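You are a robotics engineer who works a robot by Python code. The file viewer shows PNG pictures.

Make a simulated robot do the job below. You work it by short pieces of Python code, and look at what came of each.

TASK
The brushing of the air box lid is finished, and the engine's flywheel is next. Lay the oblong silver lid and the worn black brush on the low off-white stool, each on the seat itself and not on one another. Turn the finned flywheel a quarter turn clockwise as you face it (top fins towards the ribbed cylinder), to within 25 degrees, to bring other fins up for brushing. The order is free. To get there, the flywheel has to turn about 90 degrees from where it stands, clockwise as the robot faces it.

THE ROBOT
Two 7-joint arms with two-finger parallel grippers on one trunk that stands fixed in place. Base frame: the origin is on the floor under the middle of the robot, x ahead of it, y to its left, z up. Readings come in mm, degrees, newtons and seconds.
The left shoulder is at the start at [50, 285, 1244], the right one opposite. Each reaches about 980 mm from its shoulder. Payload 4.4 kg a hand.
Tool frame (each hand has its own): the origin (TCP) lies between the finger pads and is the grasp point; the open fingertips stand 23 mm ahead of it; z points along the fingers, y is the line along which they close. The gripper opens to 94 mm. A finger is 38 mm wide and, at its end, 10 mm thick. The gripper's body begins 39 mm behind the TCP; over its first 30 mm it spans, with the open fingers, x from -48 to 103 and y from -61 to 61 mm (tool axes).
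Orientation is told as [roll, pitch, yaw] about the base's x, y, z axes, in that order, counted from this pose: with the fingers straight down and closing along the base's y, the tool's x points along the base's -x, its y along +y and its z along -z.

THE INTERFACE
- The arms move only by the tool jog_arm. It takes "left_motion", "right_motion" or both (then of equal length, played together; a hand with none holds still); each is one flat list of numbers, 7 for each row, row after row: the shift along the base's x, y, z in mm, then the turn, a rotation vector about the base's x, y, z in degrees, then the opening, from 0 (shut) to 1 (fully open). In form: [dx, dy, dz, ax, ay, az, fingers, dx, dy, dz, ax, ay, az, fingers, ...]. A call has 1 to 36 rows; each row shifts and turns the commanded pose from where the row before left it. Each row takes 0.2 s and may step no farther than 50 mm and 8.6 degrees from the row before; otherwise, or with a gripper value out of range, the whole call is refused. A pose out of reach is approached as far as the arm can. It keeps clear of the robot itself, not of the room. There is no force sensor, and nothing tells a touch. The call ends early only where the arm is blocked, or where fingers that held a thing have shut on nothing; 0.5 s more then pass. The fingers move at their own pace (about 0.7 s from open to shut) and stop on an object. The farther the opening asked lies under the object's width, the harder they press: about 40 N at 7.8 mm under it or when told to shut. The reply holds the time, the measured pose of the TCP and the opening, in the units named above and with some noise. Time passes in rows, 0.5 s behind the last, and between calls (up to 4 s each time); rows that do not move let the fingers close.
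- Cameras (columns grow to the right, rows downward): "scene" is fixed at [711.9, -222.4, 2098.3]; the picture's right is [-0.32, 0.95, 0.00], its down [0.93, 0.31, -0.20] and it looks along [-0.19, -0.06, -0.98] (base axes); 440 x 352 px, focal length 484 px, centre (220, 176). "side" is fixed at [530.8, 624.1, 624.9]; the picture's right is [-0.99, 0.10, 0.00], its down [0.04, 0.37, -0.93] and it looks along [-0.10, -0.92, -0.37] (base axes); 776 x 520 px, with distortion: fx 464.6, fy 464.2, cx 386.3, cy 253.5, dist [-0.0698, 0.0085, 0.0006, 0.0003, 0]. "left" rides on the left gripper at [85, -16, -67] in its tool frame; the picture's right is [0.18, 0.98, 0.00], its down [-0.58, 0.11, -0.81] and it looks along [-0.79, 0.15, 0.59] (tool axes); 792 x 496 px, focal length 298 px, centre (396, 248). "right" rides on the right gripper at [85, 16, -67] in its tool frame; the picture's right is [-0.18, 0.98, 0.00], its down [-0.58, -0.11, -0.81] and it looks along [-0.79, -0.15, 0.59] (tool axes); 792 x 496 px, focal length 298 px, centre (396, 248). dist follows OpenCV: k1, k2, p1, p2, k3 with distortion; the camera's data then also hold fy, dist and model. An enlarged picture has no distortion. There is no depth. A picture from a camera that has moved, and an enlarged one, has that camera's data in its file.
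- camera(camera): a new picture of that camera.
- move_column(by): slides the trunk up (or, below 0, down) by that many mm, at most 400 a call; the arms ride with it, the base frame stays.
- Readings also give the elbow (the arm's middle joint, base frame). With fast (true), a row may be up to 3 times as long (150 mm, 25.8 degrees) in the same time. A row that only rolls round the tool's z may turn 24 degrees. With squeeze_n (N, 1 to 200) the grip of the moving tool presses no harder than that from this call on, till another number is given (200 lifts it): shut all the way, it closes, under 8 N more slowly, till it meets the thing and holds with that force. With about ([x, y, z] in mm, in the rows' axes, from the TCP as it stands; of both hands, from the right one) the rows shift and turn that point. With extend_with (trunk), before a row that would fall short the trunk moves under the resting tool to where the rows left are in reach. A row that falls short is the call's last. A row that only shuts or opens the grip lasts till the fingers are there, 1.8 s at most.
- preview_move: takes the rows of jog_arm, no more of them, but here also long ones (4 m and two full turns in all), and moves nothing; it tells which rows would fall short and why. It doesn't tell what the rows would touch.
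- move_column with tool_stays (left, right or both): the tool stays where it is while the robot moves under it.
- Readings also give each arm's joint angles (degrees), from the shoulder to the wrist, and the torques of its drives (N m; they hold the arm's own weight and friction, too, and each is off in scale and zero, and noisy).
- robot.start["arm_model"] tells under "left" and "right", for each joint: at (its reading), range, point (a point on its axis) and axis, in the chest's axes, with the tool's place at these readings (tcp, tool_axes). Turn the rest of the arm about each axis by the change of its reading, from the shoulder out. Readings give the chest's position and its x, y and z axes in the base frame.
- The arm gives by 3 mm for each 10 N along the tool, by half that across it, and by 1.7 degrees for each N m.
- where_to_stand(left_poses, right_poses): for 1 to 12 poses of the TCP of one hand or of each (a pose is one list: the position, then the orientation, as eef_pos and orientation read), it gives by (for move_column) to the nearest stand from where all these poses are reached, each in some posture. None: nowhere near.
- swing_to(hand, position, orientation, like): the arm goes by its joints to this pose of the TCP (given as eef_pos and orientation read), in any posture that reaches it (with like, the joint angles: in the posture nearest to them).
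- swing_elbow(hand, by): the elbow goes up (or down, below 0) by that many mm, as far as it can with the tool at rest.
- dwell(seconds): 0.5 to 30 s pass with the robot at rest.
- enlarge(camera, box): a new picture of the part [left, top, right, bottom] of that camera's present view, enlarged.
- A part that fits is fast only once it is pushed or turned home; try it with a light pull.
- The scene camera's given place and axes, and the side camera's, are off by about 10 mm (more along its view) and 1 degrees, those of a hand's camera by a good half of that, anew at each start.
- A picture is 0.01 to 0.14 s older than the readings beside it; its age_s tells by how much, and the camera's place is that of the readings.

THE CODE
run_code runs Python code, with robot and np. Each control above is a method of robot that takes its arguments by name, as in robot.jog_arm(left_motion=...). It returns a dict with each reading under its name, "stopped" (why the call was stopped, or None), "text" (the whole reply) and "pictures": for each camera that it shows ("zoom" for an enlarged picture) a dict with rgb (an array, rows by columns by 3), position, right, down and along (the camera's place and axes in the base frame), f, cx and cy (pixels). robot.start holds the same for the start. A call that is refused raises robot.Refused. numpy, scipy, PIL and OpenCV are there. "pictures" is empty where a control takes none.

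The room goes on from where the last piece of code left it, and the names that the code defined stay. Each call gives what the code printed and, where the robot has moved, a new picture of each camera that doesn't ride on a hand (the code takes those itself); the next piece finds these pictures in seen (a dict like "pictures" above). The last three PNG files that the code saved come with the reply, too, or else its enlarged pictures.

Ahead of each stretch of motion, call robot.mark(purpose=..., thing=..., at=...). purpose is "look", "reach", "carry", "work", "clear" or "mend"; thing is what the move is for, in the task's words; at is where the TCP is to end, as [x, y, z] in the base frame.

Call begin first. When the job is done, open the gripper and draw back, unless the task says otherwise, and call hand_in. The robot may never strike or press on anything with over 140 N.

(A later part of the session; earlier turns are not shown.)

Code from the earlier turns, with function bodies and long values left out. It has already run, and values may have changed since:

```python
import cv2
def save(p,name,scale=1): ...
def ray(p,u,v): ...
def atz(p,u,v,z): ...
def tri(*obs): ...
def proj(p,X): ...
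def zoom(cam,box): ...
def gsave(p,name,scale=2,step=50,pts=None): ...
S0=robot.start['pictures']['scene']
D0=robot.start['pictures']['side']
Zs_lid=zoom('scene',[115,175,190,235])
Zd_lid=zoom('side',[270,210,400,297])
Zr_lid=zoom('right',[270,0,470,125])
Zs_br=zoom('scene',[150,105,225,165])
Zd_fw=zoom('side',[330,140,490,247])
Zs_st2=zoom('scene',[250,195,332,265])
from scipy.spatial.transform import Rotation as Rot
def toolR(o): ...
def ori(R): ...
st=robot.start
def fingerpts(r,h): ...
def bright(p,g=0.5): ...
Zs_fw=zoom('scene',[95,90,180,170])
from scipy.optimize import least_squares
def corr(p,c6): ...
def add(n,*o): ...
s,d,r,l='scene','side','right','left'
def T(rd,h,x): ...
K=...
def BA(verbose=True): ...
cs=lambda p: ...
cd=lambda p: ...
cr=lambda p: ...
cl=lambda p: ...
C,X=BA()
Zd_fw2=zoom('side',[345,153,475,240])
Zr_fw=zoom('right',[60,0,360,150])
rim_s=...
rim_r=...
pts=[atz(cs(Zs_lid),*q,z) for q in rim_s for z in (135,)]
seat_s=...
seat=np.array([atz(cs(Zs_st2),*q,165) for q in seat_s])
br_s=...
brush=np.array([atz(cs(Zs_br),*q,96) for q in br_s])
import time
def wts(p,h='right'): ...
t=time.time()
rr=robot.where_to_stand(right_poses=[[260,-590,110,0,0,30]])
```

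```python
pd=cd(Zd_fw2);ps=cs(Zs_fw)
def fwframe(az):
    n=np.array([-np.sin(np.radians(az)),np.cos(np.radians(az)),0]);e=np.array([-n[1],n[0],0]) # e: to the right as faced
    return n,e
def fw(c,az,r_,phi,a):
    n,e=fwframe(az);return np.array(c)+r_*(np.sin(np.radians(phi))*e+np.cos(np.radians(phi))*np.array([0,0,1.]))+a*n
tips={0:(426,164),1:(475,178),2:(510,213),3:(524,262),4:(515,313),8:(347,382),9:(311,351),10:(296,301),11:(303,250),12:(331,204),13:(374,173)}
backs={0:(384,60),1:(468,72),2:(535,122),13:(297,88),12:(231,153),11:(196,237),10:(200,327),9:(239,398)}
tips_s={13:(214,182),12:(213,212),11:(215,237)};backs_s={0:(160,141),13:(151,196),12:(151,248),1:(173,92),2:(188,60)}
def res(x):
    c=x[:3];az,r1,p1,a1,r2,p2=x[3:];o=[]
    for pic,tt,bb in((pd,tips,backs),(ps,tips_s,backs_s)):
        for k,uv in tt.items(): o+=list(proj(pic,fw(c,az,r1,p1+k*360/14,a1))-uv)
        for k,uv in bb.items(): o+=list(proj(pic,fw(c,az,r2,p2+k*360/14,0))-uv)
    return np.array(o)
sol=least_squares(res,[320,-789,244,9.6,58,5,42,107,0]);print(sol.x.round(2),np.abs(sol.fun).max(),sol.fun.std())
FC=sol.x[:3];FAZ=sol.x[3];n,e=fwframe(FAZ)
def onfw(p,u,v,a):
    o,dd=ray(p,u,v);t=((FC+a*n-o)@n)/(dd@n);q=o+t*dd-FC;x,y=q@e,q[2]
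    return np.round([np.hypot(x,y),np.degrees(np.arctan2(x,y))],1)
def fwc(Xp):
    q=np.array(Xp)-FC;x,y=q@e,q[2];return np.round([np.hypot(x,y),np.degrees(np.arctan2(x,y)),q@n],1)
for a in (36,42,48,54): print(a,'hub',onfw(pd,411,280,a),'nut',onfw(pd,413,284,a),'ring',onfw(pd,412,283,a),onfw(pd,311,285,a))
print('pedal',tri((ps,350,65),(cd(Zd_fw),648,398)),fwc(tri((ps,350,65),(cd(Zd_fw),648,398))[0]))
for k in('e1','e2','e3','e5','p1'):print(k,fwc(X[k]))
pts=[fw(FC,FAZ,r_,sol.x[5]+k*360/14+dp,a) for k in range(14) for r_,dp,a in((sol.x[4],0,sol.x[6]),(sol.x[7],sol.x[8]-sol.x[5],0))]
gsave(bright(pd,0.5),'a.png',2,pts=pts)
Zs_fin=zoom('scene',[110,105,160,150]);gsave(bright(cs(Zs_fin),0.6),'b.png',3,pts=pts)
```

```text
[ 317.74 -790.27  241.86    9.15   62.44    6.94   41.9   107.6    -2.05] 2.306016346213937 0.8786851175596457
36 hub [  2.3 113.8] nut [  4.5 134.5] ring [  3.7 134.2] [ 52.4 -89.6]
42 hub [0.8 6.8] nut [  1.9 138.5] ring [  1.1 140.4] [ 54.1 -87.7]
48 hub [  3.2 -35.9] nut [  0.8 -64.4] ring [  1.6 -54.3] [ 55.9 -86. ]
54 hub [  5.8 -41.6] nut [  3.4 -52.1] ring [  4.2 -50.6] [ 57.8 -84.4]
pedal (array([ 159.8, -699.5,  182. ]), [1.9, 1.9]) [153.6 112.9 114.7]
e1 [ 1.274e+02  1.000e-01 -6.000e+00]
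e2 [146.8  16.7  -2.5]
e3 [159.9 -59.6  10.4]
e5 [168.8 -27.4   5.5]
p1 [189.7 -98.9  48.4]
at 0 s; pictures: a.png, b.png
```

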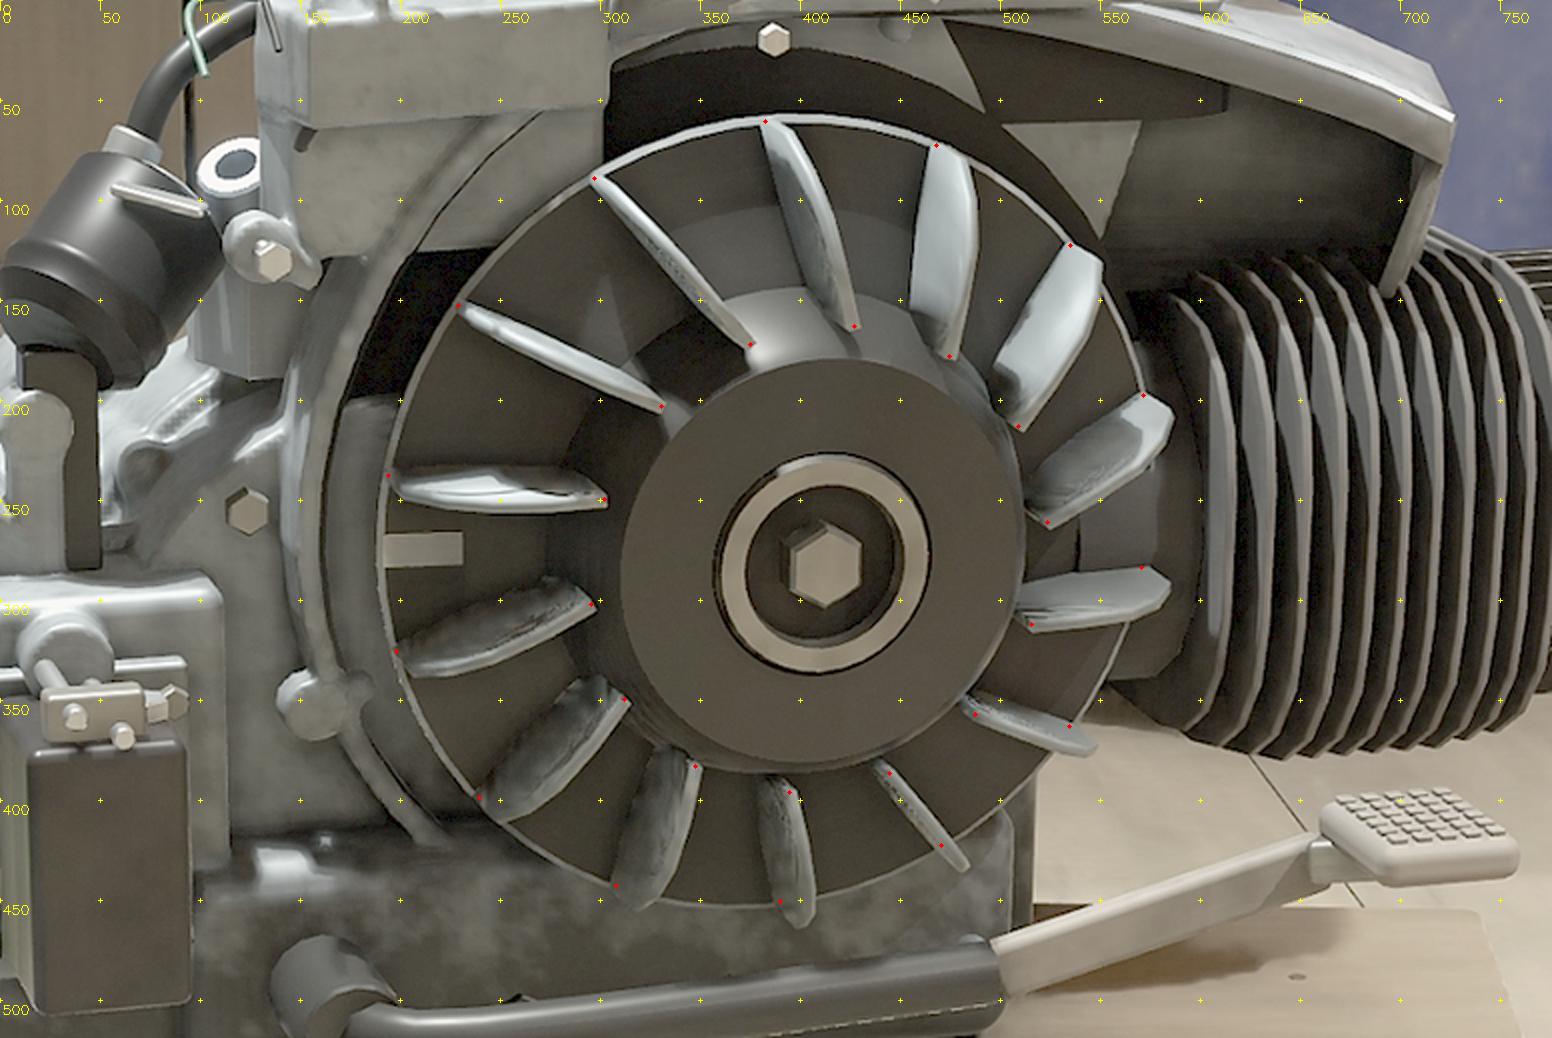

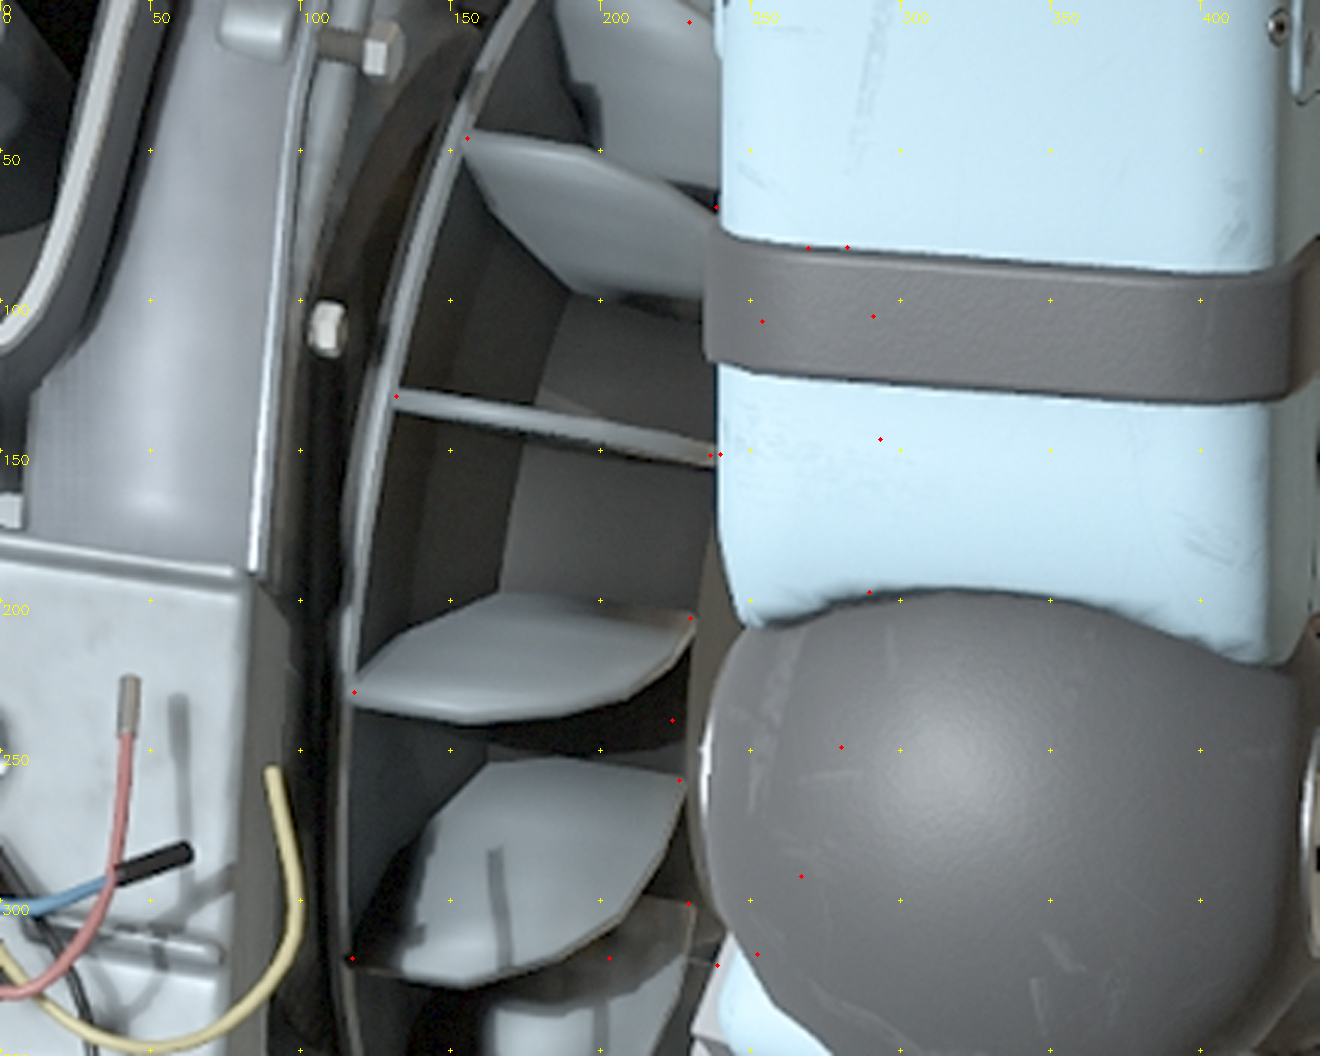

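```python
FW=sol.x.copy()
def finframe(k,turn=0.):
    a=fw(FC,FAZ,FW[4],FW[5]+k*360/14+turn,0);b=fw(FC,FAZ,FW[7],FW[8]+k*360/14+turn,0);u=(b-a)/np.linalg.norm(b-a);return a,u,np.cross(u,n)
a0,u0,w0=finframe(12)
for uv in [(117,320),(152,329),(180,320),(205,307),(227,260),(190,253),(163,255),(143,275)]:
    o,dd=ray(cs(Zs_fin),*uv);q=o+dd*((a0-o)@w0)/(dd@w0);print(fwc(q))
AM=st['arm_model']
def FK(h,q,chest):
    m=AM[h];Rm=np.eye(3);t=np.zeros(3);pts=[]
    for i in range(7):
        p=np.array(m['point'][i]);ax=np.array(m['axis'][i]);ax=ax/np.linalg.norm(ax)
        pts.append(Rm@p+t)
        Ri=Rot.from_rotvec(ax*np.radians(q[i]-m['at'][i])).as_matrix()
        t=t+Rm@(p-Ri@p);Rm=Rm@Ri
    return Rm@np.array(m['tcp'])+t+chest,Rm@np.array(m['tool_axes']).T,np.array(pts)+chest
def IK(h,Pp,R,q0,chest):
    lo,hi=np.array(AM[h]['range']).T
    def f(q):
        p,Rq,_=FK(h,q,chest)
        return np.r_[p-Pp,Rot.from_matrix(Rq@R.T).as_rotvec(degrees=True)*3,0.02*(q-q0)]
    so=least_squares(f,np.clip(q0,lo+.01,hi-.01),bounds=(lo,hi));return so.x,np.linalg.norm(so.fun[:6])
def finpose(k,turn,sgn,a=35,t=27):
    a0,u0,w0=finframe(k,turn);x=sgn*u0;z=-n
    return a0+t*u0+a*n,np.stack([x,np.cross(z,x),z],1)
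def ang(R1,R2): return np.degrees(Rot.from_matrix(R2@R1.T).magnitude())
chest=np.array([0,0,920.5]);q0=np.array(st['right_joint angles']);Rs=toolR(st['right_orientation'])
Rbr=toolR([0,0,32.5]);Rlid=toolR([0,-30,-15])
for sgn in(1,-1):
  for k in(-4,-3,-2,-1,0):
    P1,R1=finpose(k,0,sgn);P2,R2=finpose(k,90,sgn)
    q1,e1=IK('right',P1,R1,q0,chest);qm,_=IK('right',*finpose(k,45,sgn),q1,chest);q2,e2=IK('right',P2,R2,qm,chest)
    print(sgn,k,P1.round(),P2.round(),'rot',round(ang(Rs,R1)),round(ang(R2,Rbr)),round(ang(R2,Rlid)),'|',round(ang(R1,toolR([0,0,44]))),q1.round(),q2.round(),round(e1,1),round(e2,1))
```

```text
[ 1.079e+02 -5.350e+01 -1.000e-01]
[110.  -53.7  18. ]
[102.  -52.8  29.8]
[ 92.  -51.4  39.5]
[ 62.3 -44.4  42.2]
[ 61.6 -44.2  23.2]
[ 65.3 -45.4  10.5]
[ 78.9 -49.    4.4]
1 -4 [ 397. -742.  223.] [ 331. -753.  328.] rot 155 122 169 | 174 [22. 21. -3.  6. 86. 65. 39.] [-11.  21.  15.  65.  98.  60.  96.] 1.7 0.0
1 -3 [ 397. -742.  262.] [ 292. -759.  328.] rot 173 108 149 | 156 [ 7. 18. 17. 37. 81. 59. 46.] [-13.  15.  25.  67.  90.  53. 123.] 0.0 0.0
1 -2 [ 380. -745.  298.] [ 257. -765.  310.] rot 169 97 130 | 139 [ 30.  48. -99.  52.  -3. -89. -89.] [ 13.  58. -83.  65. -12. -94.   5.] 0.0 0.0
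1 -1 [ 349. -750.  322.] [ 233. -768.  279.] rot 151 91 113 | 123 [ 24.  55. -90.  61.  -8. -93. -65.] [  6.  54. -75.  58. -17. -91.  31.] 0.0 0.0
1 0 [ 311. -756.  330.] [ 225. -770.  241.] rot 134 90 97 | 109 [ 17.  58. -82.  67. -12. -94. -39.] [  4.  47. -69.  47. -23. -85.  58.] 0.0 0.0
-1 -4 [ 397. -742.  223.] [ 331. -753.  328.] rot 95 118 79 | 90 [ 25.  24. -94.   6.  -5. -68.  42.] [ 15.  56. -76.  65. -16. -93. 124.] 1.7 0.0
-1 -3 [ 397. -742.  262.] [ 292. -759.  328.] rot 90 134 86 | 95 [ 22.  40. -77.  37. -18. -82.  60.] [  1.  56. -58.  67. -25. -92. 148.] 0.0 0.0
-1 -2 [ 380. -745.  298.] [ 257. -765.  310.] rot 91 151 99 | 104 [ 15.  47. -65.  52. -24. -87.  81.] [ -9.  52. -44.  65. -34. -88. 172.] 0.0 0.0
-1 -1 [ 349. -750.  322.] [ 233. -768.  279.] rot 97 168 114 | 117 [  7.  51. -56.  61. -28. -89. 104.] [-15.  13.  31.  64. -90. -48. 172.] 0.0 24.8
-1 0 [ 311. -756.  330.] [ 225. -770.  241.] rot 108 173 132 | 133 [ -1.  53. -49.  67. -31. -90. 130.] [ -4.   0.  59.  68. -90. -21. 172.] 0.0 69.1
at 0 s; pictures: none, as the robot has not moved
```

```python
Zd_leg=zoom('side',[440,0,776,520]);Zs_leg=zoom('scene',[255,0,440,170])
gsave(bright(Zd_leg,0.7),'a.png',1.8);gsave(bright(Zs_leg,0.7),'b.png',2.8)
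def aty(p,u,v,y):
    o,dd=ray(p,u,v);return (o+dd*(y-o[1])/dd[1]).round()
for y in(-140,-110,-80):print(y,aty(cd(D0),545,165,y),aty(cd(D0),651,345,y))
for y in(180,210,240):print(y,aty(cd(D0),689,229,y),aty(cd(D0),770,462,y))
print(atz(cs(S0),306,151,430),atz(cs(S0),276,139,430))
```

```text
-140 [ 178. -140.  469.] [-113. -140.   79.]
-110 [ 192. -110.  475.] [ -88. -110.  100.]
-80 [205. -80. 481.] [-63. -80. 122.]
180 [142. 180. 460.] [-112.  180.   70.]
210 [168. 210. 471.] [-69. 210. 107.]
240 [194. 240. 483.] [-26. 240. 145.]
[ 237.56697684 -113.93360045  430.        ] [ 228.98011079 -226.68541623  430.        ]
at 0 s; pictures: a.png, b.png
```

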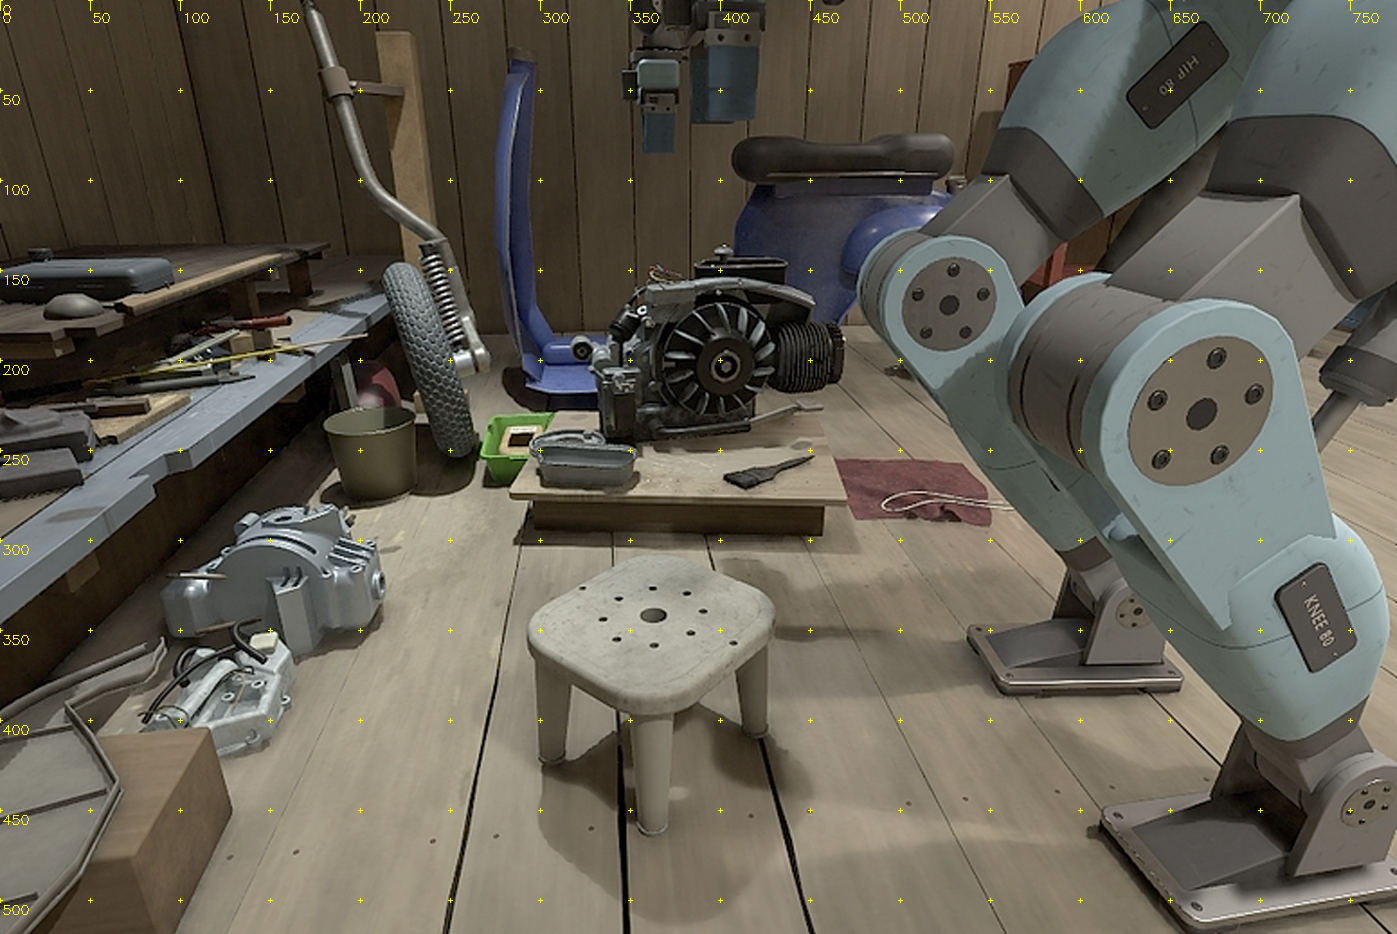

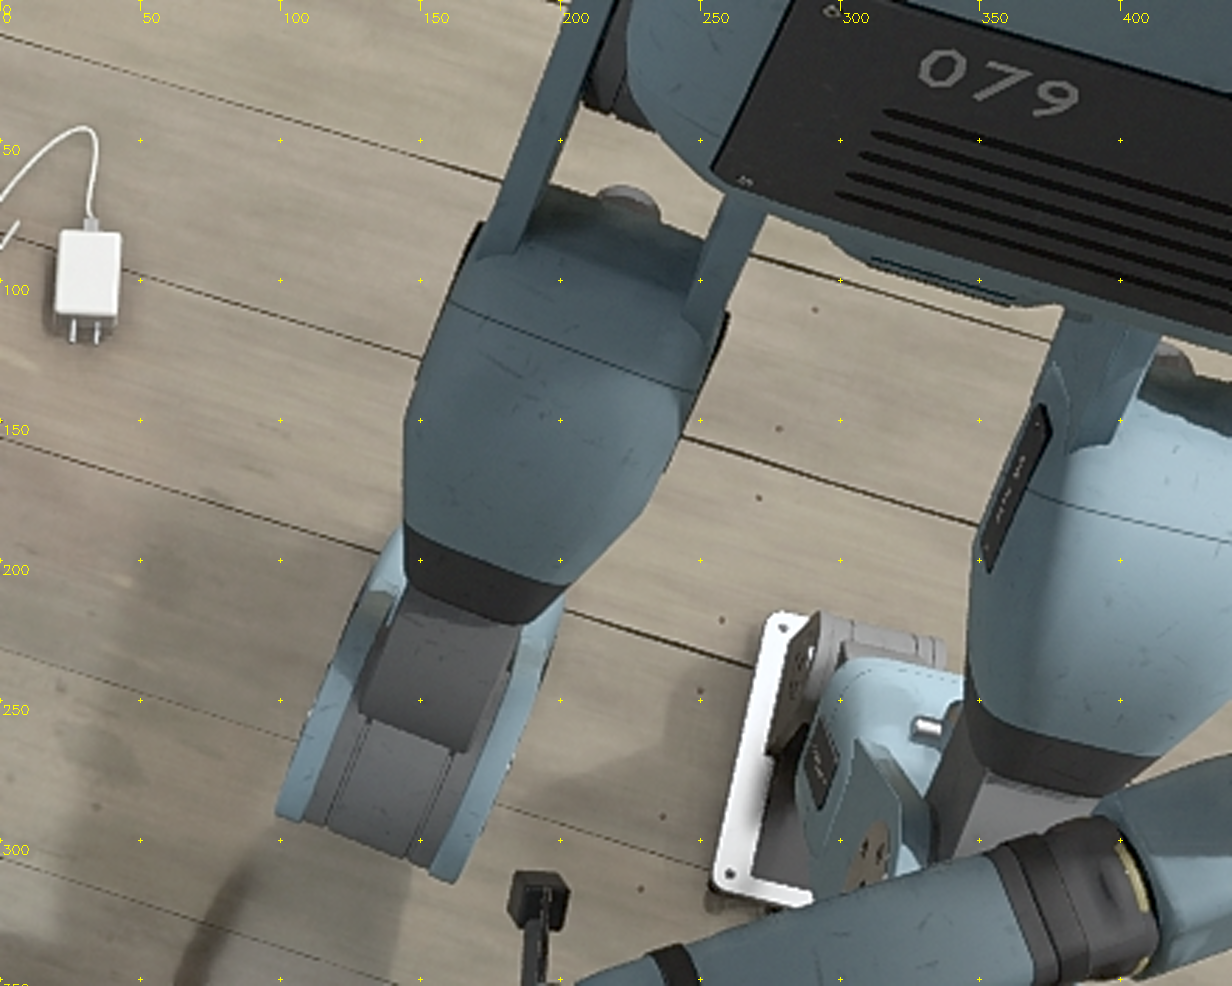

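```python
from scipy.spatial.transform import Slerp
from scipy.ndimage import gaussian_filter1d
CMD={h:[np.array(st[h+'_eef_pos'],float),toolR(st[h+'_orientation']),1.0] for h in('left','right')}
def path(h,wps,v=40,w=7.5,N=None,smooth=0.0,ease=True,start=None):
    W=[start or CMD[h]]+[[np.array(p,float),R,g] for p,R,g in wps]
    seg=[max(np.linalg.norm(b[0]-a[0])/v,ang(a[1],b[1])/w,1e-3) for a,b in zip(W,W[1:])]
    tt=np.r_[0,np.cumsum(seg)];Tt=tt[-1]
    M=600;ts=np.linspace(0,Tt,M)
    Pp=np.stack([np.interp(ts,tt,[x[0][i] for x in W]) for i in range(3)],1)
    if smooth>0:
        pad=np.r_[2*Pp[0]-Pp[:0:-1],Pp,2*Pp[-1]-Pp[-2::-1]]
        Pp=gaussian_filter1d(pad,smooth/Tt*M,axis=0)[M-1:2*M-1]
    n_=N or int(np.ceil(Tt+(1.3 if ease else 0)))
    wt=np.ones(n_)
    if ease and n_>=4: wt[[0,-1]]=0.5;wt[[1,-2]]=0.85
    u=np.cumsum(wt)/wt.sum()*Tt;u[-1]=Tt
    sl=Slerp(tt,Rot.from_matrix([x[1] for x in W]))
    return [[np.array([np.interp(x,ts,Pp[:,i]) for i in range(3)]),sl(x).as_matrix(),float(np.interp(x,tt,[y[2] for y in W]))] for x in u]
def rows(h,poses):
    out=[];p0,R0_,_=CMD[h]
    for p,R,g in poses:
        out+=list(p-p0)+list(Rot.from_matrix(R@R0_.T).as_rotvec(degrees=True))+[float(np.clip(g,0,1))];p0,R0_=p,R
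    return [round(float(x),3) for x in out]
def show(rd):
    for k in rd:
        if k not in('text','pictures'): print(k,':',rd[k])
def prev(**hp):
    print(robot.preview_move(**{h+'_motion':rows(h,p) for h,p in hp.items()})['text'])
def go(opts={},**hp):
    global last
    last=robot.jog_arm(**{h+'_motion':rows(h,p) for h,p in hp.items()},**opts)
    for h,p in hp.items():
        CMD[h]=list(p[-1])
        print(h,'err',(np.array(last[h+'_eef_pos'])-p[-1][0]).round(1),round(ang(toolR(last[h+'_orientation']),p[-1][1]),2))
    print(last['text']);return last
KF=-3
Ppre,Rf=finpose(KF,0,-1,a=100)
pr=path('right',[(Ppre+[0,0,323],Rf,0.22)],N=14)
pl=path('left',[([400,180,740],toolR([0,0,0]),1),([330,400,800],toolR([0,0,0]),1)],N=14,smooth=2)
print(Ppre,ori(Rf));prev(right=pr,left=pl)
print(np.linalg.norm(np.reshape(rows('left',pl),(-1,7))[:,:3],axis=1).max(),np.linalg.norm(np.reshape(rows('right',pr),(-1,7))[:,3:6],axis=1).max())
print(wts([list(finpose(KF,t_,-1)[0])+list(ori(finpose(KF,t_,-1)[1])) for t_ in(0,30,60,90)]))
```

```text
[ 386.47604279 -677.90139627  262.45261168] [-90.           1.1809819    9.15347934]
every row is in reach
39.76764591976749 7.122753610788457
None
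at 0 s; pictures: scene, side
```

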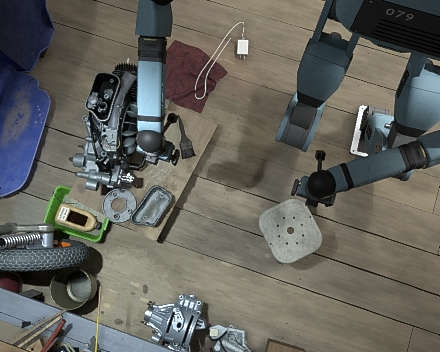

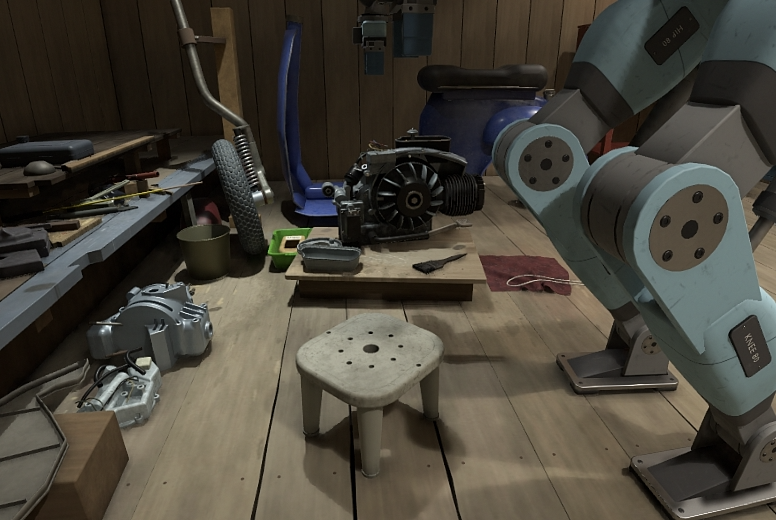

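```python
up=np.array([0,0,323.])
print([wts([list(finpose(KF,t_,-1)[0])+list(ori(finpose(KF,t_,-1)[1]))]) for t_ in(0,30,60,90)])
rim=np.array([atz(cs(Zs_lid),*q,129) for q in rim_s]);print(rim.round()[:,:2].tolist())
rimr=np.array([atz(cr(Zr_lid),*q,129) for q in rim_r]);print(rimr.round()[:,:2].tolist())
seq=[[Ppre+up,Rf,.22]]+[[finpose(KF,t_,-1)[0]+up,finpose(KF,t_,-1)[1],0.2] for t_ in range(0,100,15)]
seq+=[[finpose(KF,90,-1,a=100)[0]+up,finpose(KF,90,-1)[1],.2]]
Rl=toolR([-7,-30,-17])
seq+=[[np.array([500,-550,200])+up,Rl,.3],[np.array([540,-561,130])+up,Rl,.3]]
prev(right=seq)
for x,y in((530,-558),(540,-561),(550,-564),(560,-567)):
  for tilt in(20,25,30):
    Rl=toolR([-7,-tilt,-17]);print(x,tilt,np.linalg.norm(np.array([x,y,130])-162*Rl[:,2]-[50,-285,920.5]).round())
```

```text
[None, -300.0, -300.0, -300.0]
[[484.0, -635.0], [484.0, -607.0], [493.0, -578.0], [510.0, -557.0], [535.0, -557.0], [571.0, -568.0], [610.0, -578.0], [640.0, -586.0], [651.0, -598.0], [651.0, -624.0], [664.0, -656.0], [659.0, -681.0], [643.0, -693.0], [615.0, -690.0], [574.0, -675.0], [535.0, -664.0], [501.0, -654.0]]
[[485.0, -606.0], [494.0, -581.0], [508.0, -559.0], [524.0, -555.0], [559.0, -564.0], [599.0, -574.0], [639.0, -584.0], [651.0, -601.0], [654.0, -632.0], [664.0, -669.0], [648.0, -690.0], [623.0, -692.0], [579.0, -677.0], [536.0, -666.0], [505.0, -656.0], [489.0, -644.0], [483.0, -626.0]]
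every row is in reach
530 20 808.0
530 25 805.0
530 30 803.0
540 20 814.0
540 25 811.0
540 30 809.0
550 20 821.0
550 25 817.0
550 30 815.0
560 20 827.0
560 25 823.0
560 30 821.0
at 0 s; pictures: scene, side
```

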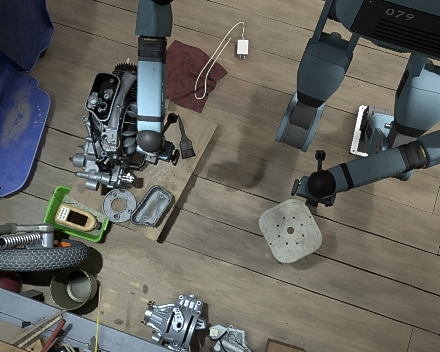

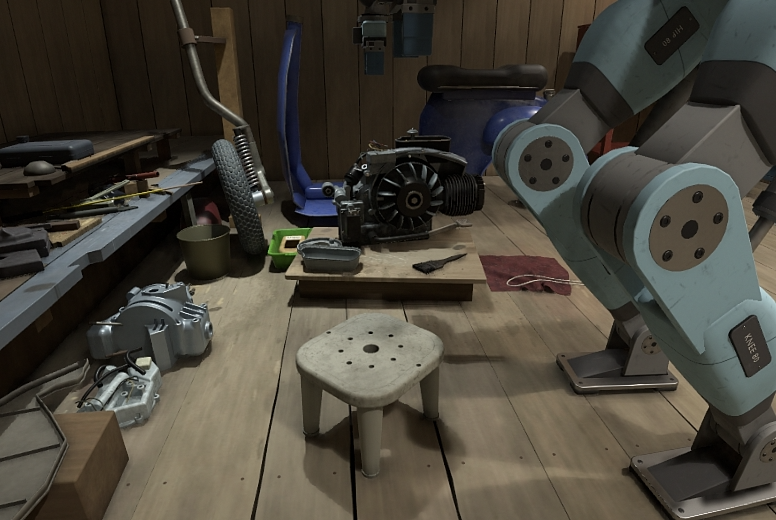

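```python
robot.mark(purpose='reach',thing='finned flywheel',at=[float(x) for x in finpose(KF,0,-1)[0].round()])
r1=go(right=pr,left=pl)
R1p=robot.camera(camera='right')['pictures']['right'];gsave(bright(R1p,0.7),'a.png',1.5)
Zd_gr1=zoom('side',[330,20,460,130]);gsave(bright(cd(Zd_gr1),0.7),'b.png',1.5,pts=fingerpts(r1,'right')+[T(r1,'right',[0,0,-162]),T(r1,'right',[85,16,-67])])
```

```text
right err [0.8 0.7 2.5] 0.25
left err [ 0.6 -0.7  0.7] 0.0
clock: 3.5
left_eef_pos: [330.6, 399.3, 800.7]
left_orientation: [0.0, 0.0, 0.0]
left_grip_width: 94.1
left_joint angles: [-13.5, 58.8, -19.5, 125.2, 45.4, -83.3, 39.6]
left_joint torques: [5.91, 14.47, 6.55, 7.52, -0.02, -0.15, -0.07]
left_elbow: [12.5, 640.4, 1021.9]
right_eef_pos: [387.3, -677.2, 588.0]
right_orientation: [-90.1, 1.4, 9.1]
right_grip_width: 21.1
right_joint angles: [14.0, 39.1, -62.1, 48.4, -28.9, -90.3, 53.7]
right_joint torques: [9.72, 21.4, 3.39, 3.27, -0.33, -0.52, 0.04]
right_elbow: [141.0, -538.7, 919.3]
left joints allow a turn about the tool's z of: [220.0, -180.0]
right joints allow a turn about the tool's z of: [120.0, -240.0]
trunk travel left (down, up): [-323.0, 240.0]
chest position: [-0.4, 0.4, 1243.4]
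chest axes: [[1.0, 0.0, 0.0], [0.0, 1.0, -0.0001], [0.0, 0.0001, 1.0]]
at 3 s; pictures: scene, side, a.png, b.png
```

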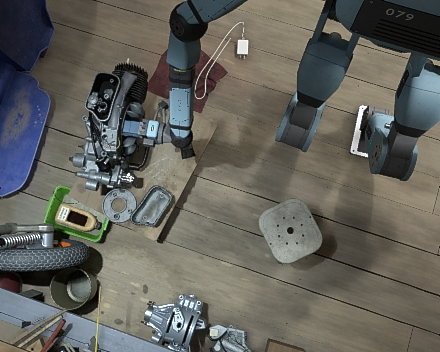

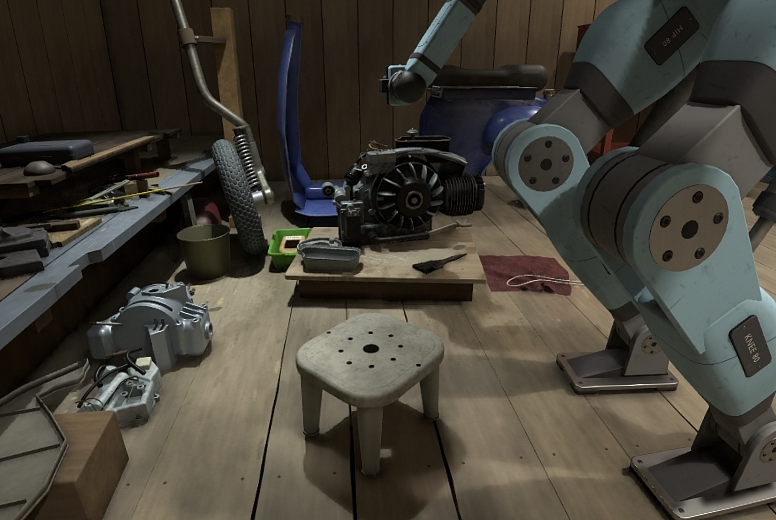

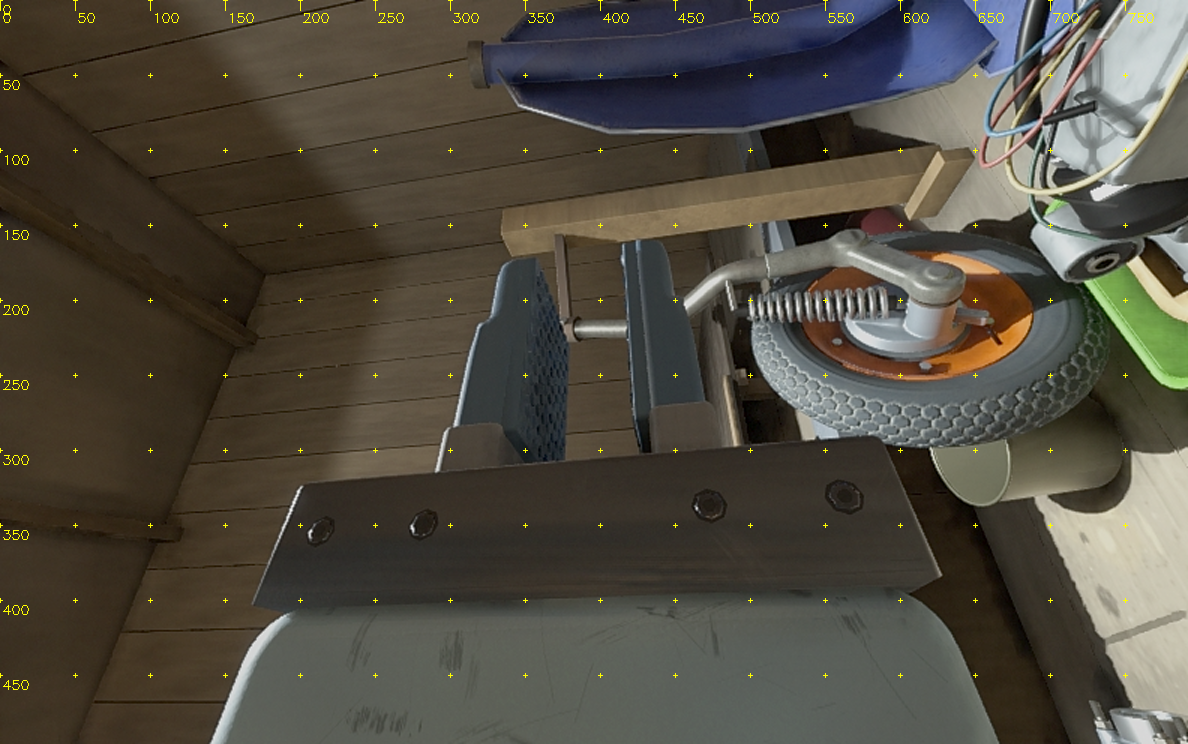

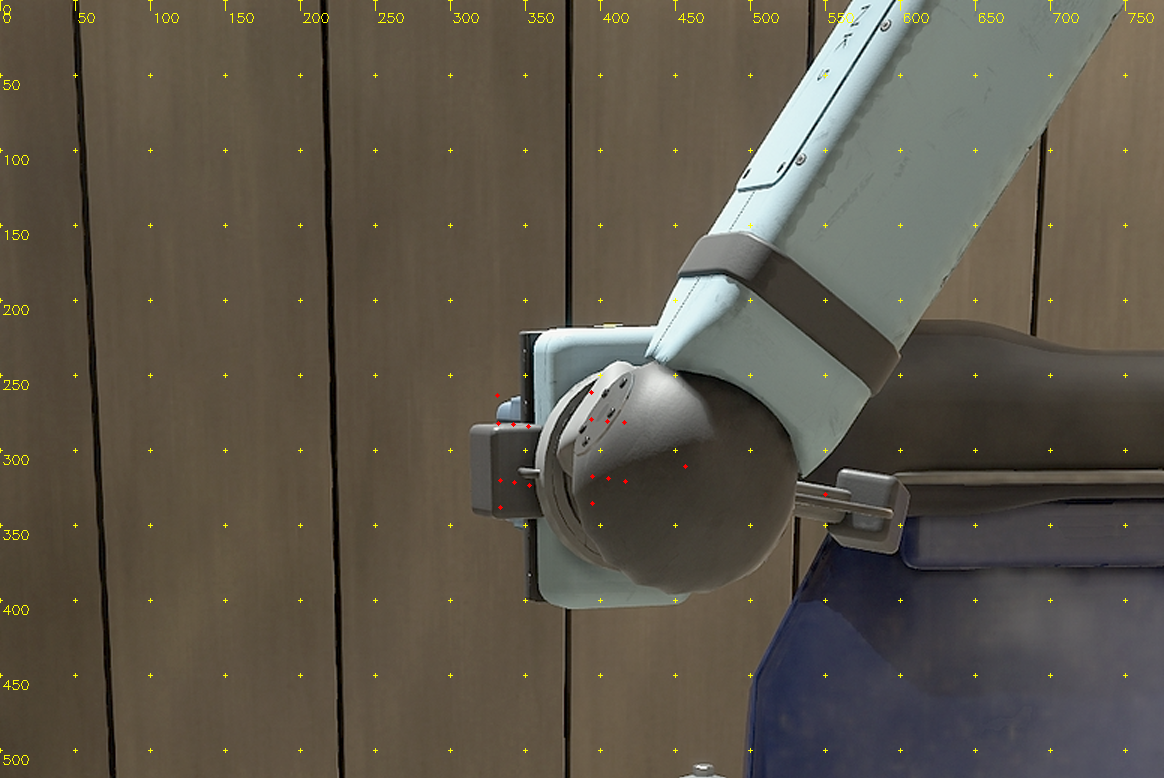

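```python
Zs_fw_b=zoom('scene',[100,95,180,165])
r2=robot.move_column(by=-323);print(r2['text'])
dz=r2['chest position'][2]-r1['chest position'][2]
for h in CMD: CMD[h][0]=CMD[h][0]+[0,0,dz]
c2=robot.camera(camera='right');R2p=c2['pictures']['right']
def finpts(turn=0): return [fw(FC,FAZ,r_,FW[5]+k*360/14+dp+turn,a) for k in range(14) for r_,dp,a in((62.4,0,42),(107.6,-9,0),(92,-7,39.5),(110,-9.2,18))]
gsave(bright(cr(R2p),0.6),'a.png',1.8,pts=finpts()+fingerpts(r2,'right'))
Zs_g2=zoom('scene',[115,105,195,170]);gsave(bright(cs(Zs_g2),0.6),'b.png',3,pts=finpts()+fingerpts(r2,'right'))
```

```text
clock: 8.0
left_eef_pos: [329.7, 399.6, 477.5]
left_orientation: [0.0, 0.0, 0.1]
left_grip_width: 94.1
left_joint angles: [-13.5, 58.9, -19.6, 125.2, 45.4, -83.2, 39.7]
left_joint torques: [5.15, 13.81, 6.87, 7.69, 0.1, 0.02, -0.14]
left_elbow: [16.5, 642.3, 702.1]
right_eef_pos: [387.3, -677.1, 263.8]
right_orientation: [-90.0, 1.4, 9.1]
right_grip_width: 21.1
right_joint angles: [14.0, 39.2, -62.2, 48.6, -28.8, -90.3, 53.7]
right_joint torques: [10.56, 20.89, 3.26, 1.83, -0.46, -0.5, 0.02]
right_elbow: [139.9, -539.0, 598.7]
trunk travel left (down, up): [0.0, 563.0]
chest position: [-0.5, -0.1, 921.7]
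chest axes: [[1.0, 0.0, 0.0], [0.0, 1.0, 0.0001], [0.0, -0.0001, 1.0]]
at 8 s; pictures: scene, side, a.png, b.png
```

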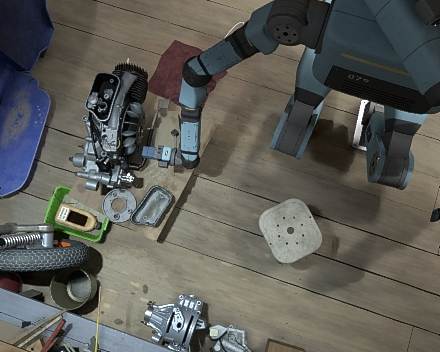

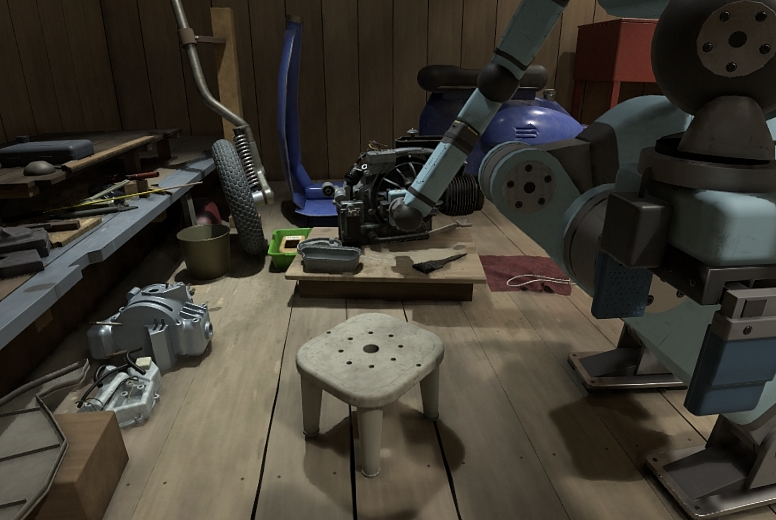

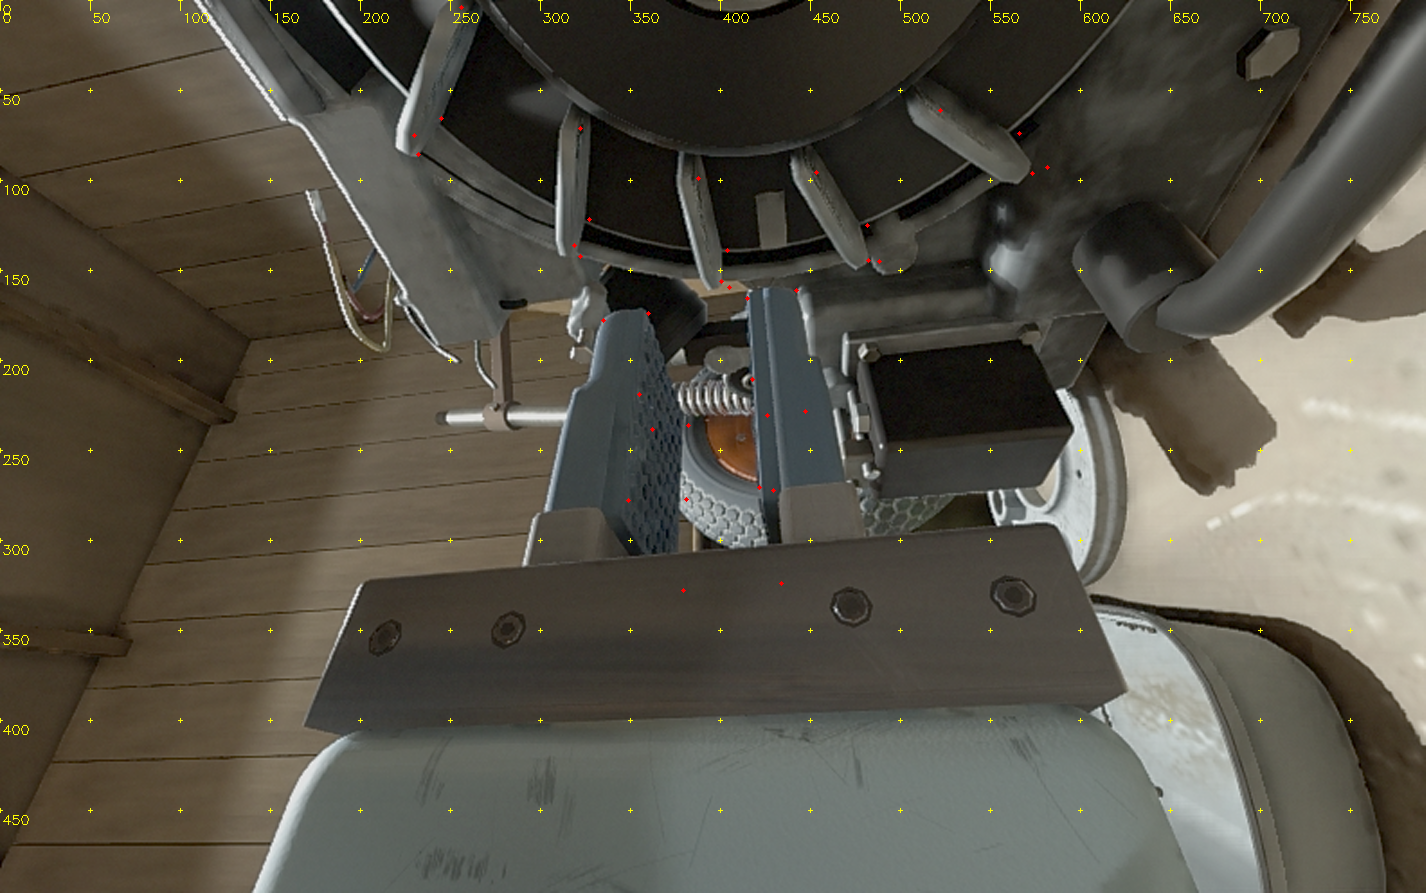

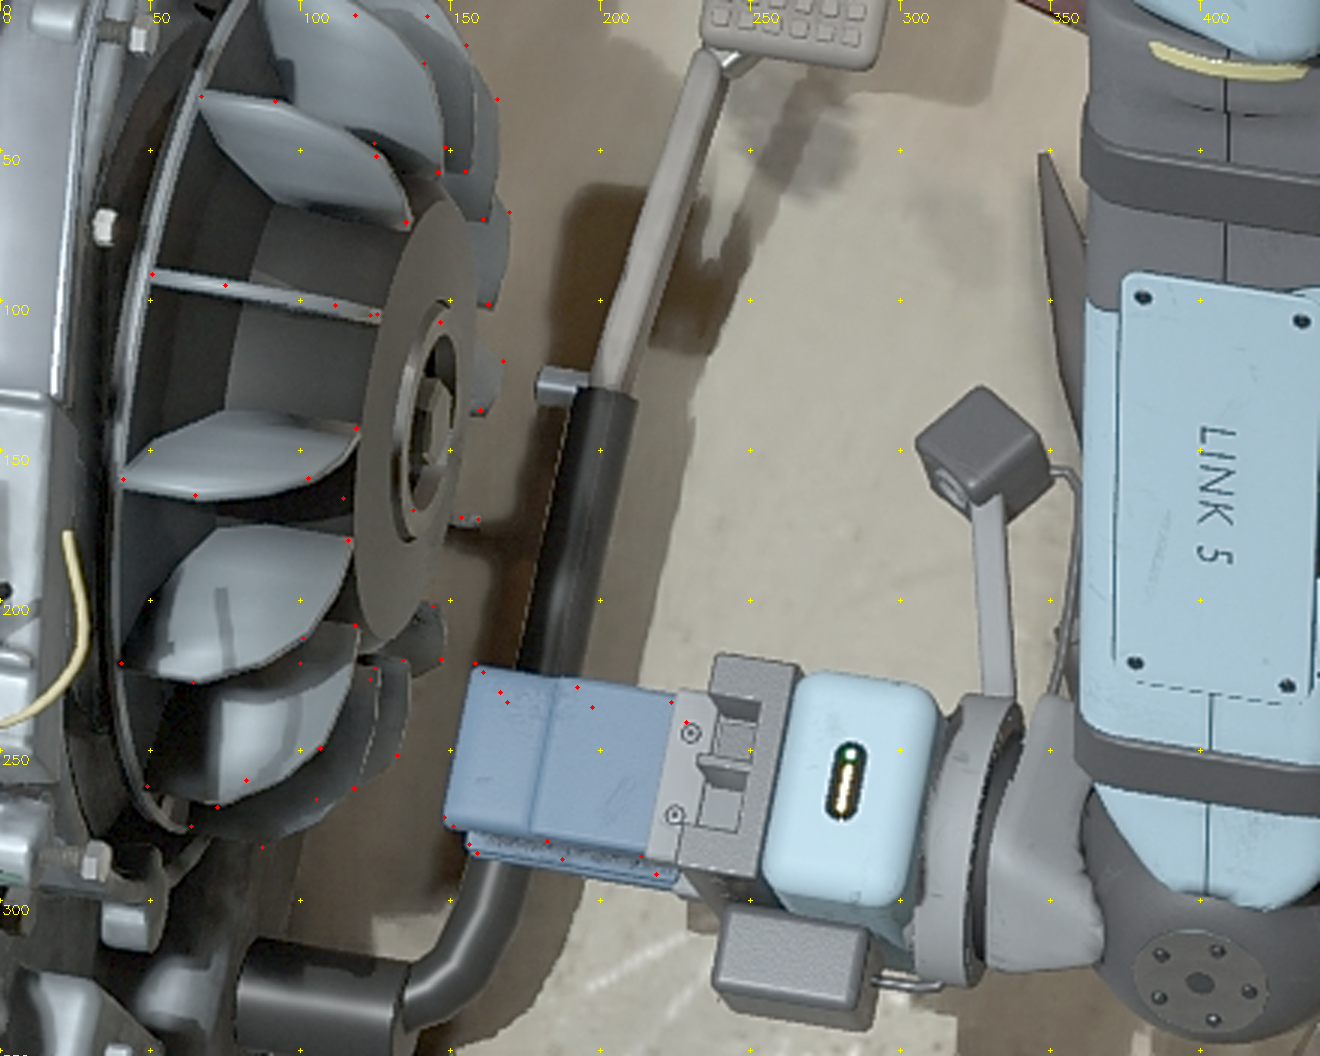

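```python
Zr2=zoom('right',[290,30,600,224]);gsave(bright(cr(Zr2),0.55),'a.png',1.8,pts=finpts())
for i in range(3):
    rr=robot.camera(camera='right');print(rr['pictures']['right']['position'],rr.get('right_eef_pos'))
print(CMD['right'][0])
```

```text
[ 293.4 -624.9  250.1] None
[ 293.4 -624.9  250.1] None
[ 293.4 -624.9  250.1] None
[ 386.47604279 -677.90139627  263.75261168]
at 8 s; pictures: a.png
```

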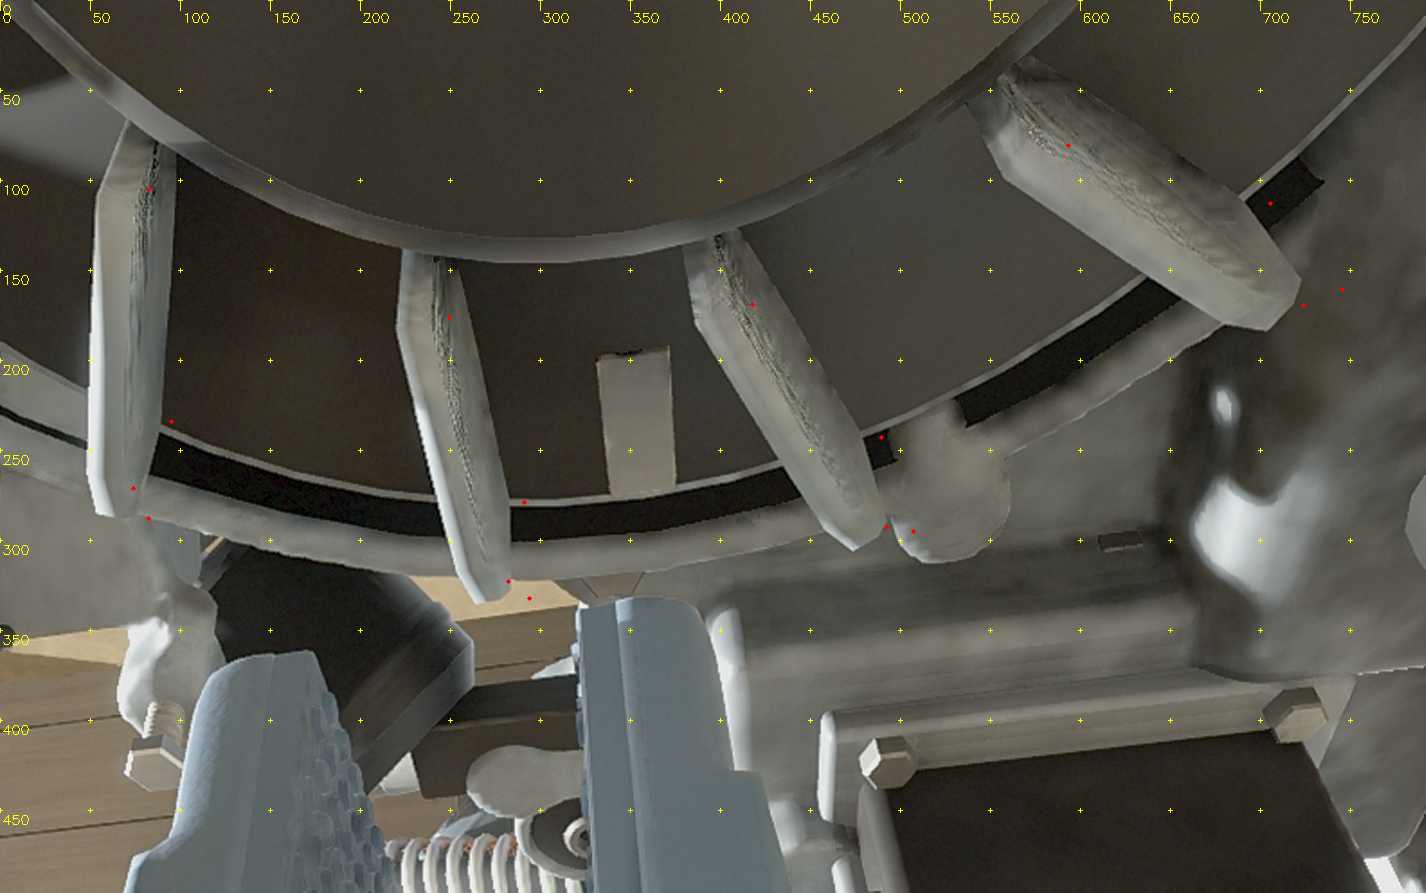

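```python
add('t12',(r,Zr2,62,108,3),(d,Zd_fw2,331,204,1.5),(s,Zs_fin,227,260,1.5))
add('t11',(r,Zr2,229,182,3),(d,Zd_fw2,303,250,1.5),(s,Zs_fin,231,302,1.5))
add('t10',(r,Zr2,394,176,3),(d,Zd_fw2,296,301,1.5));add('t9',(r,Zr2,566,93,3),(d,Zd_fw2,311,351,1.5))
add('m1',(r,Zr2,332,198,2),(d,Zd_fw2,231,266.5));add('m2',(r,Zr2,371,193,2),(d,Zd_fw2,231,282.5))
add('b1',(r,Zr2,493,425,3),(d,Zd_lid,434,19));add('b2',(r,Zr2,720,399,3),(d,Zd_lid,438,136));add('e3',(r,Zr2,85,428,4))
K.append((d,Zd_gr1,455,318,2.5,T(r1,r,[0,0,-162])))
K+= [(s,Zs_g2,156.5,222,1.5,T(r2,r,[19,-19,23])),(s,Zs_g2,147.5,274.5,1.5,T(r2,r,[-19,-19,23]))]
C,X=BA()
for k in('st2','h1','r2','bn1','bn2','t11','btip'):print(k,X[k].round(1))
pd=cd(Zd_fw2);ps=cs(Zs_fw);pr2=cr(Zr2)
def res2(x):
    o=list(res(x))
    for k,uv in {12:(62,108),11:(229,182),10:(394,176),9:(566,93)}.items(): o+=list((proj(pr2,fw(x[:3],x[3],x[4],x[5]+k*360/14,x[6]))-uv)/2)
    return np.array(o)
sol=least_squares(res2,FW);print(FW.round(1),sol.x.round(1),np.abs(sol.fun).max())
FW=sol.x.copy();FC=FW[:3];FAZ=FW[3];n,e=fwframe(FAZ)
gsave(bright(pr2,0.55),'a.png',1.8,pts=finpts()+fingerpts(r2,'right'))
print(finpose(KF,0,-1)[0],ori(finpose(KF,0,-1)[1]))
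```

```text
cost 37.62573154967404 [('priorscene', array([ 0. ,  0.7,  1.1, -0.2, -2.1,  0.2])), ('b1right', array([3.4, 0.3])), ('b2right', array([-9.1, -0.2])), ('Kside', array([-0.3,  2.6]))]
scene [ 0.31  5.97 15.75 -0.15 -1.64  0.15]
side [ 1.81  2.33 -3.41  0.07 -0.42 -0.01]
right [ 0.38 -1.48 -4.91  0.64 -0.19  0.14]
left [ 7.36  0.55  7.35 -0.3  -0.09 -0.44]
[ 25.23541148 -47.3922118   21.75696032  39.68177633]
st2 [490.  -61.9 168.4]
h1 [ 514.2 -604.9   92.8]
r2 [ 275.3 -582.7  102.5]
bn1 [ 196.3 -556.6   90.2]
bn2 [ 414.6 -585.7   90.3]
t11 [ 368.1 -737.5  266.1]
btip [ 157.2 -657.4   96.8]
[ 317.7 -790.3  241.9    9.2   62.4    6.9   41.9  107.6   -2. ] [ 317.  -788.4  245.5    8.9   62.3    7.    42.   107.3   -2.1] 3.1433987811917348
[ 396.04881551 -740.49559961  266.02641866] [-90.           1.23737667   8.94713106]
at 8 s; pictures: a.png
```

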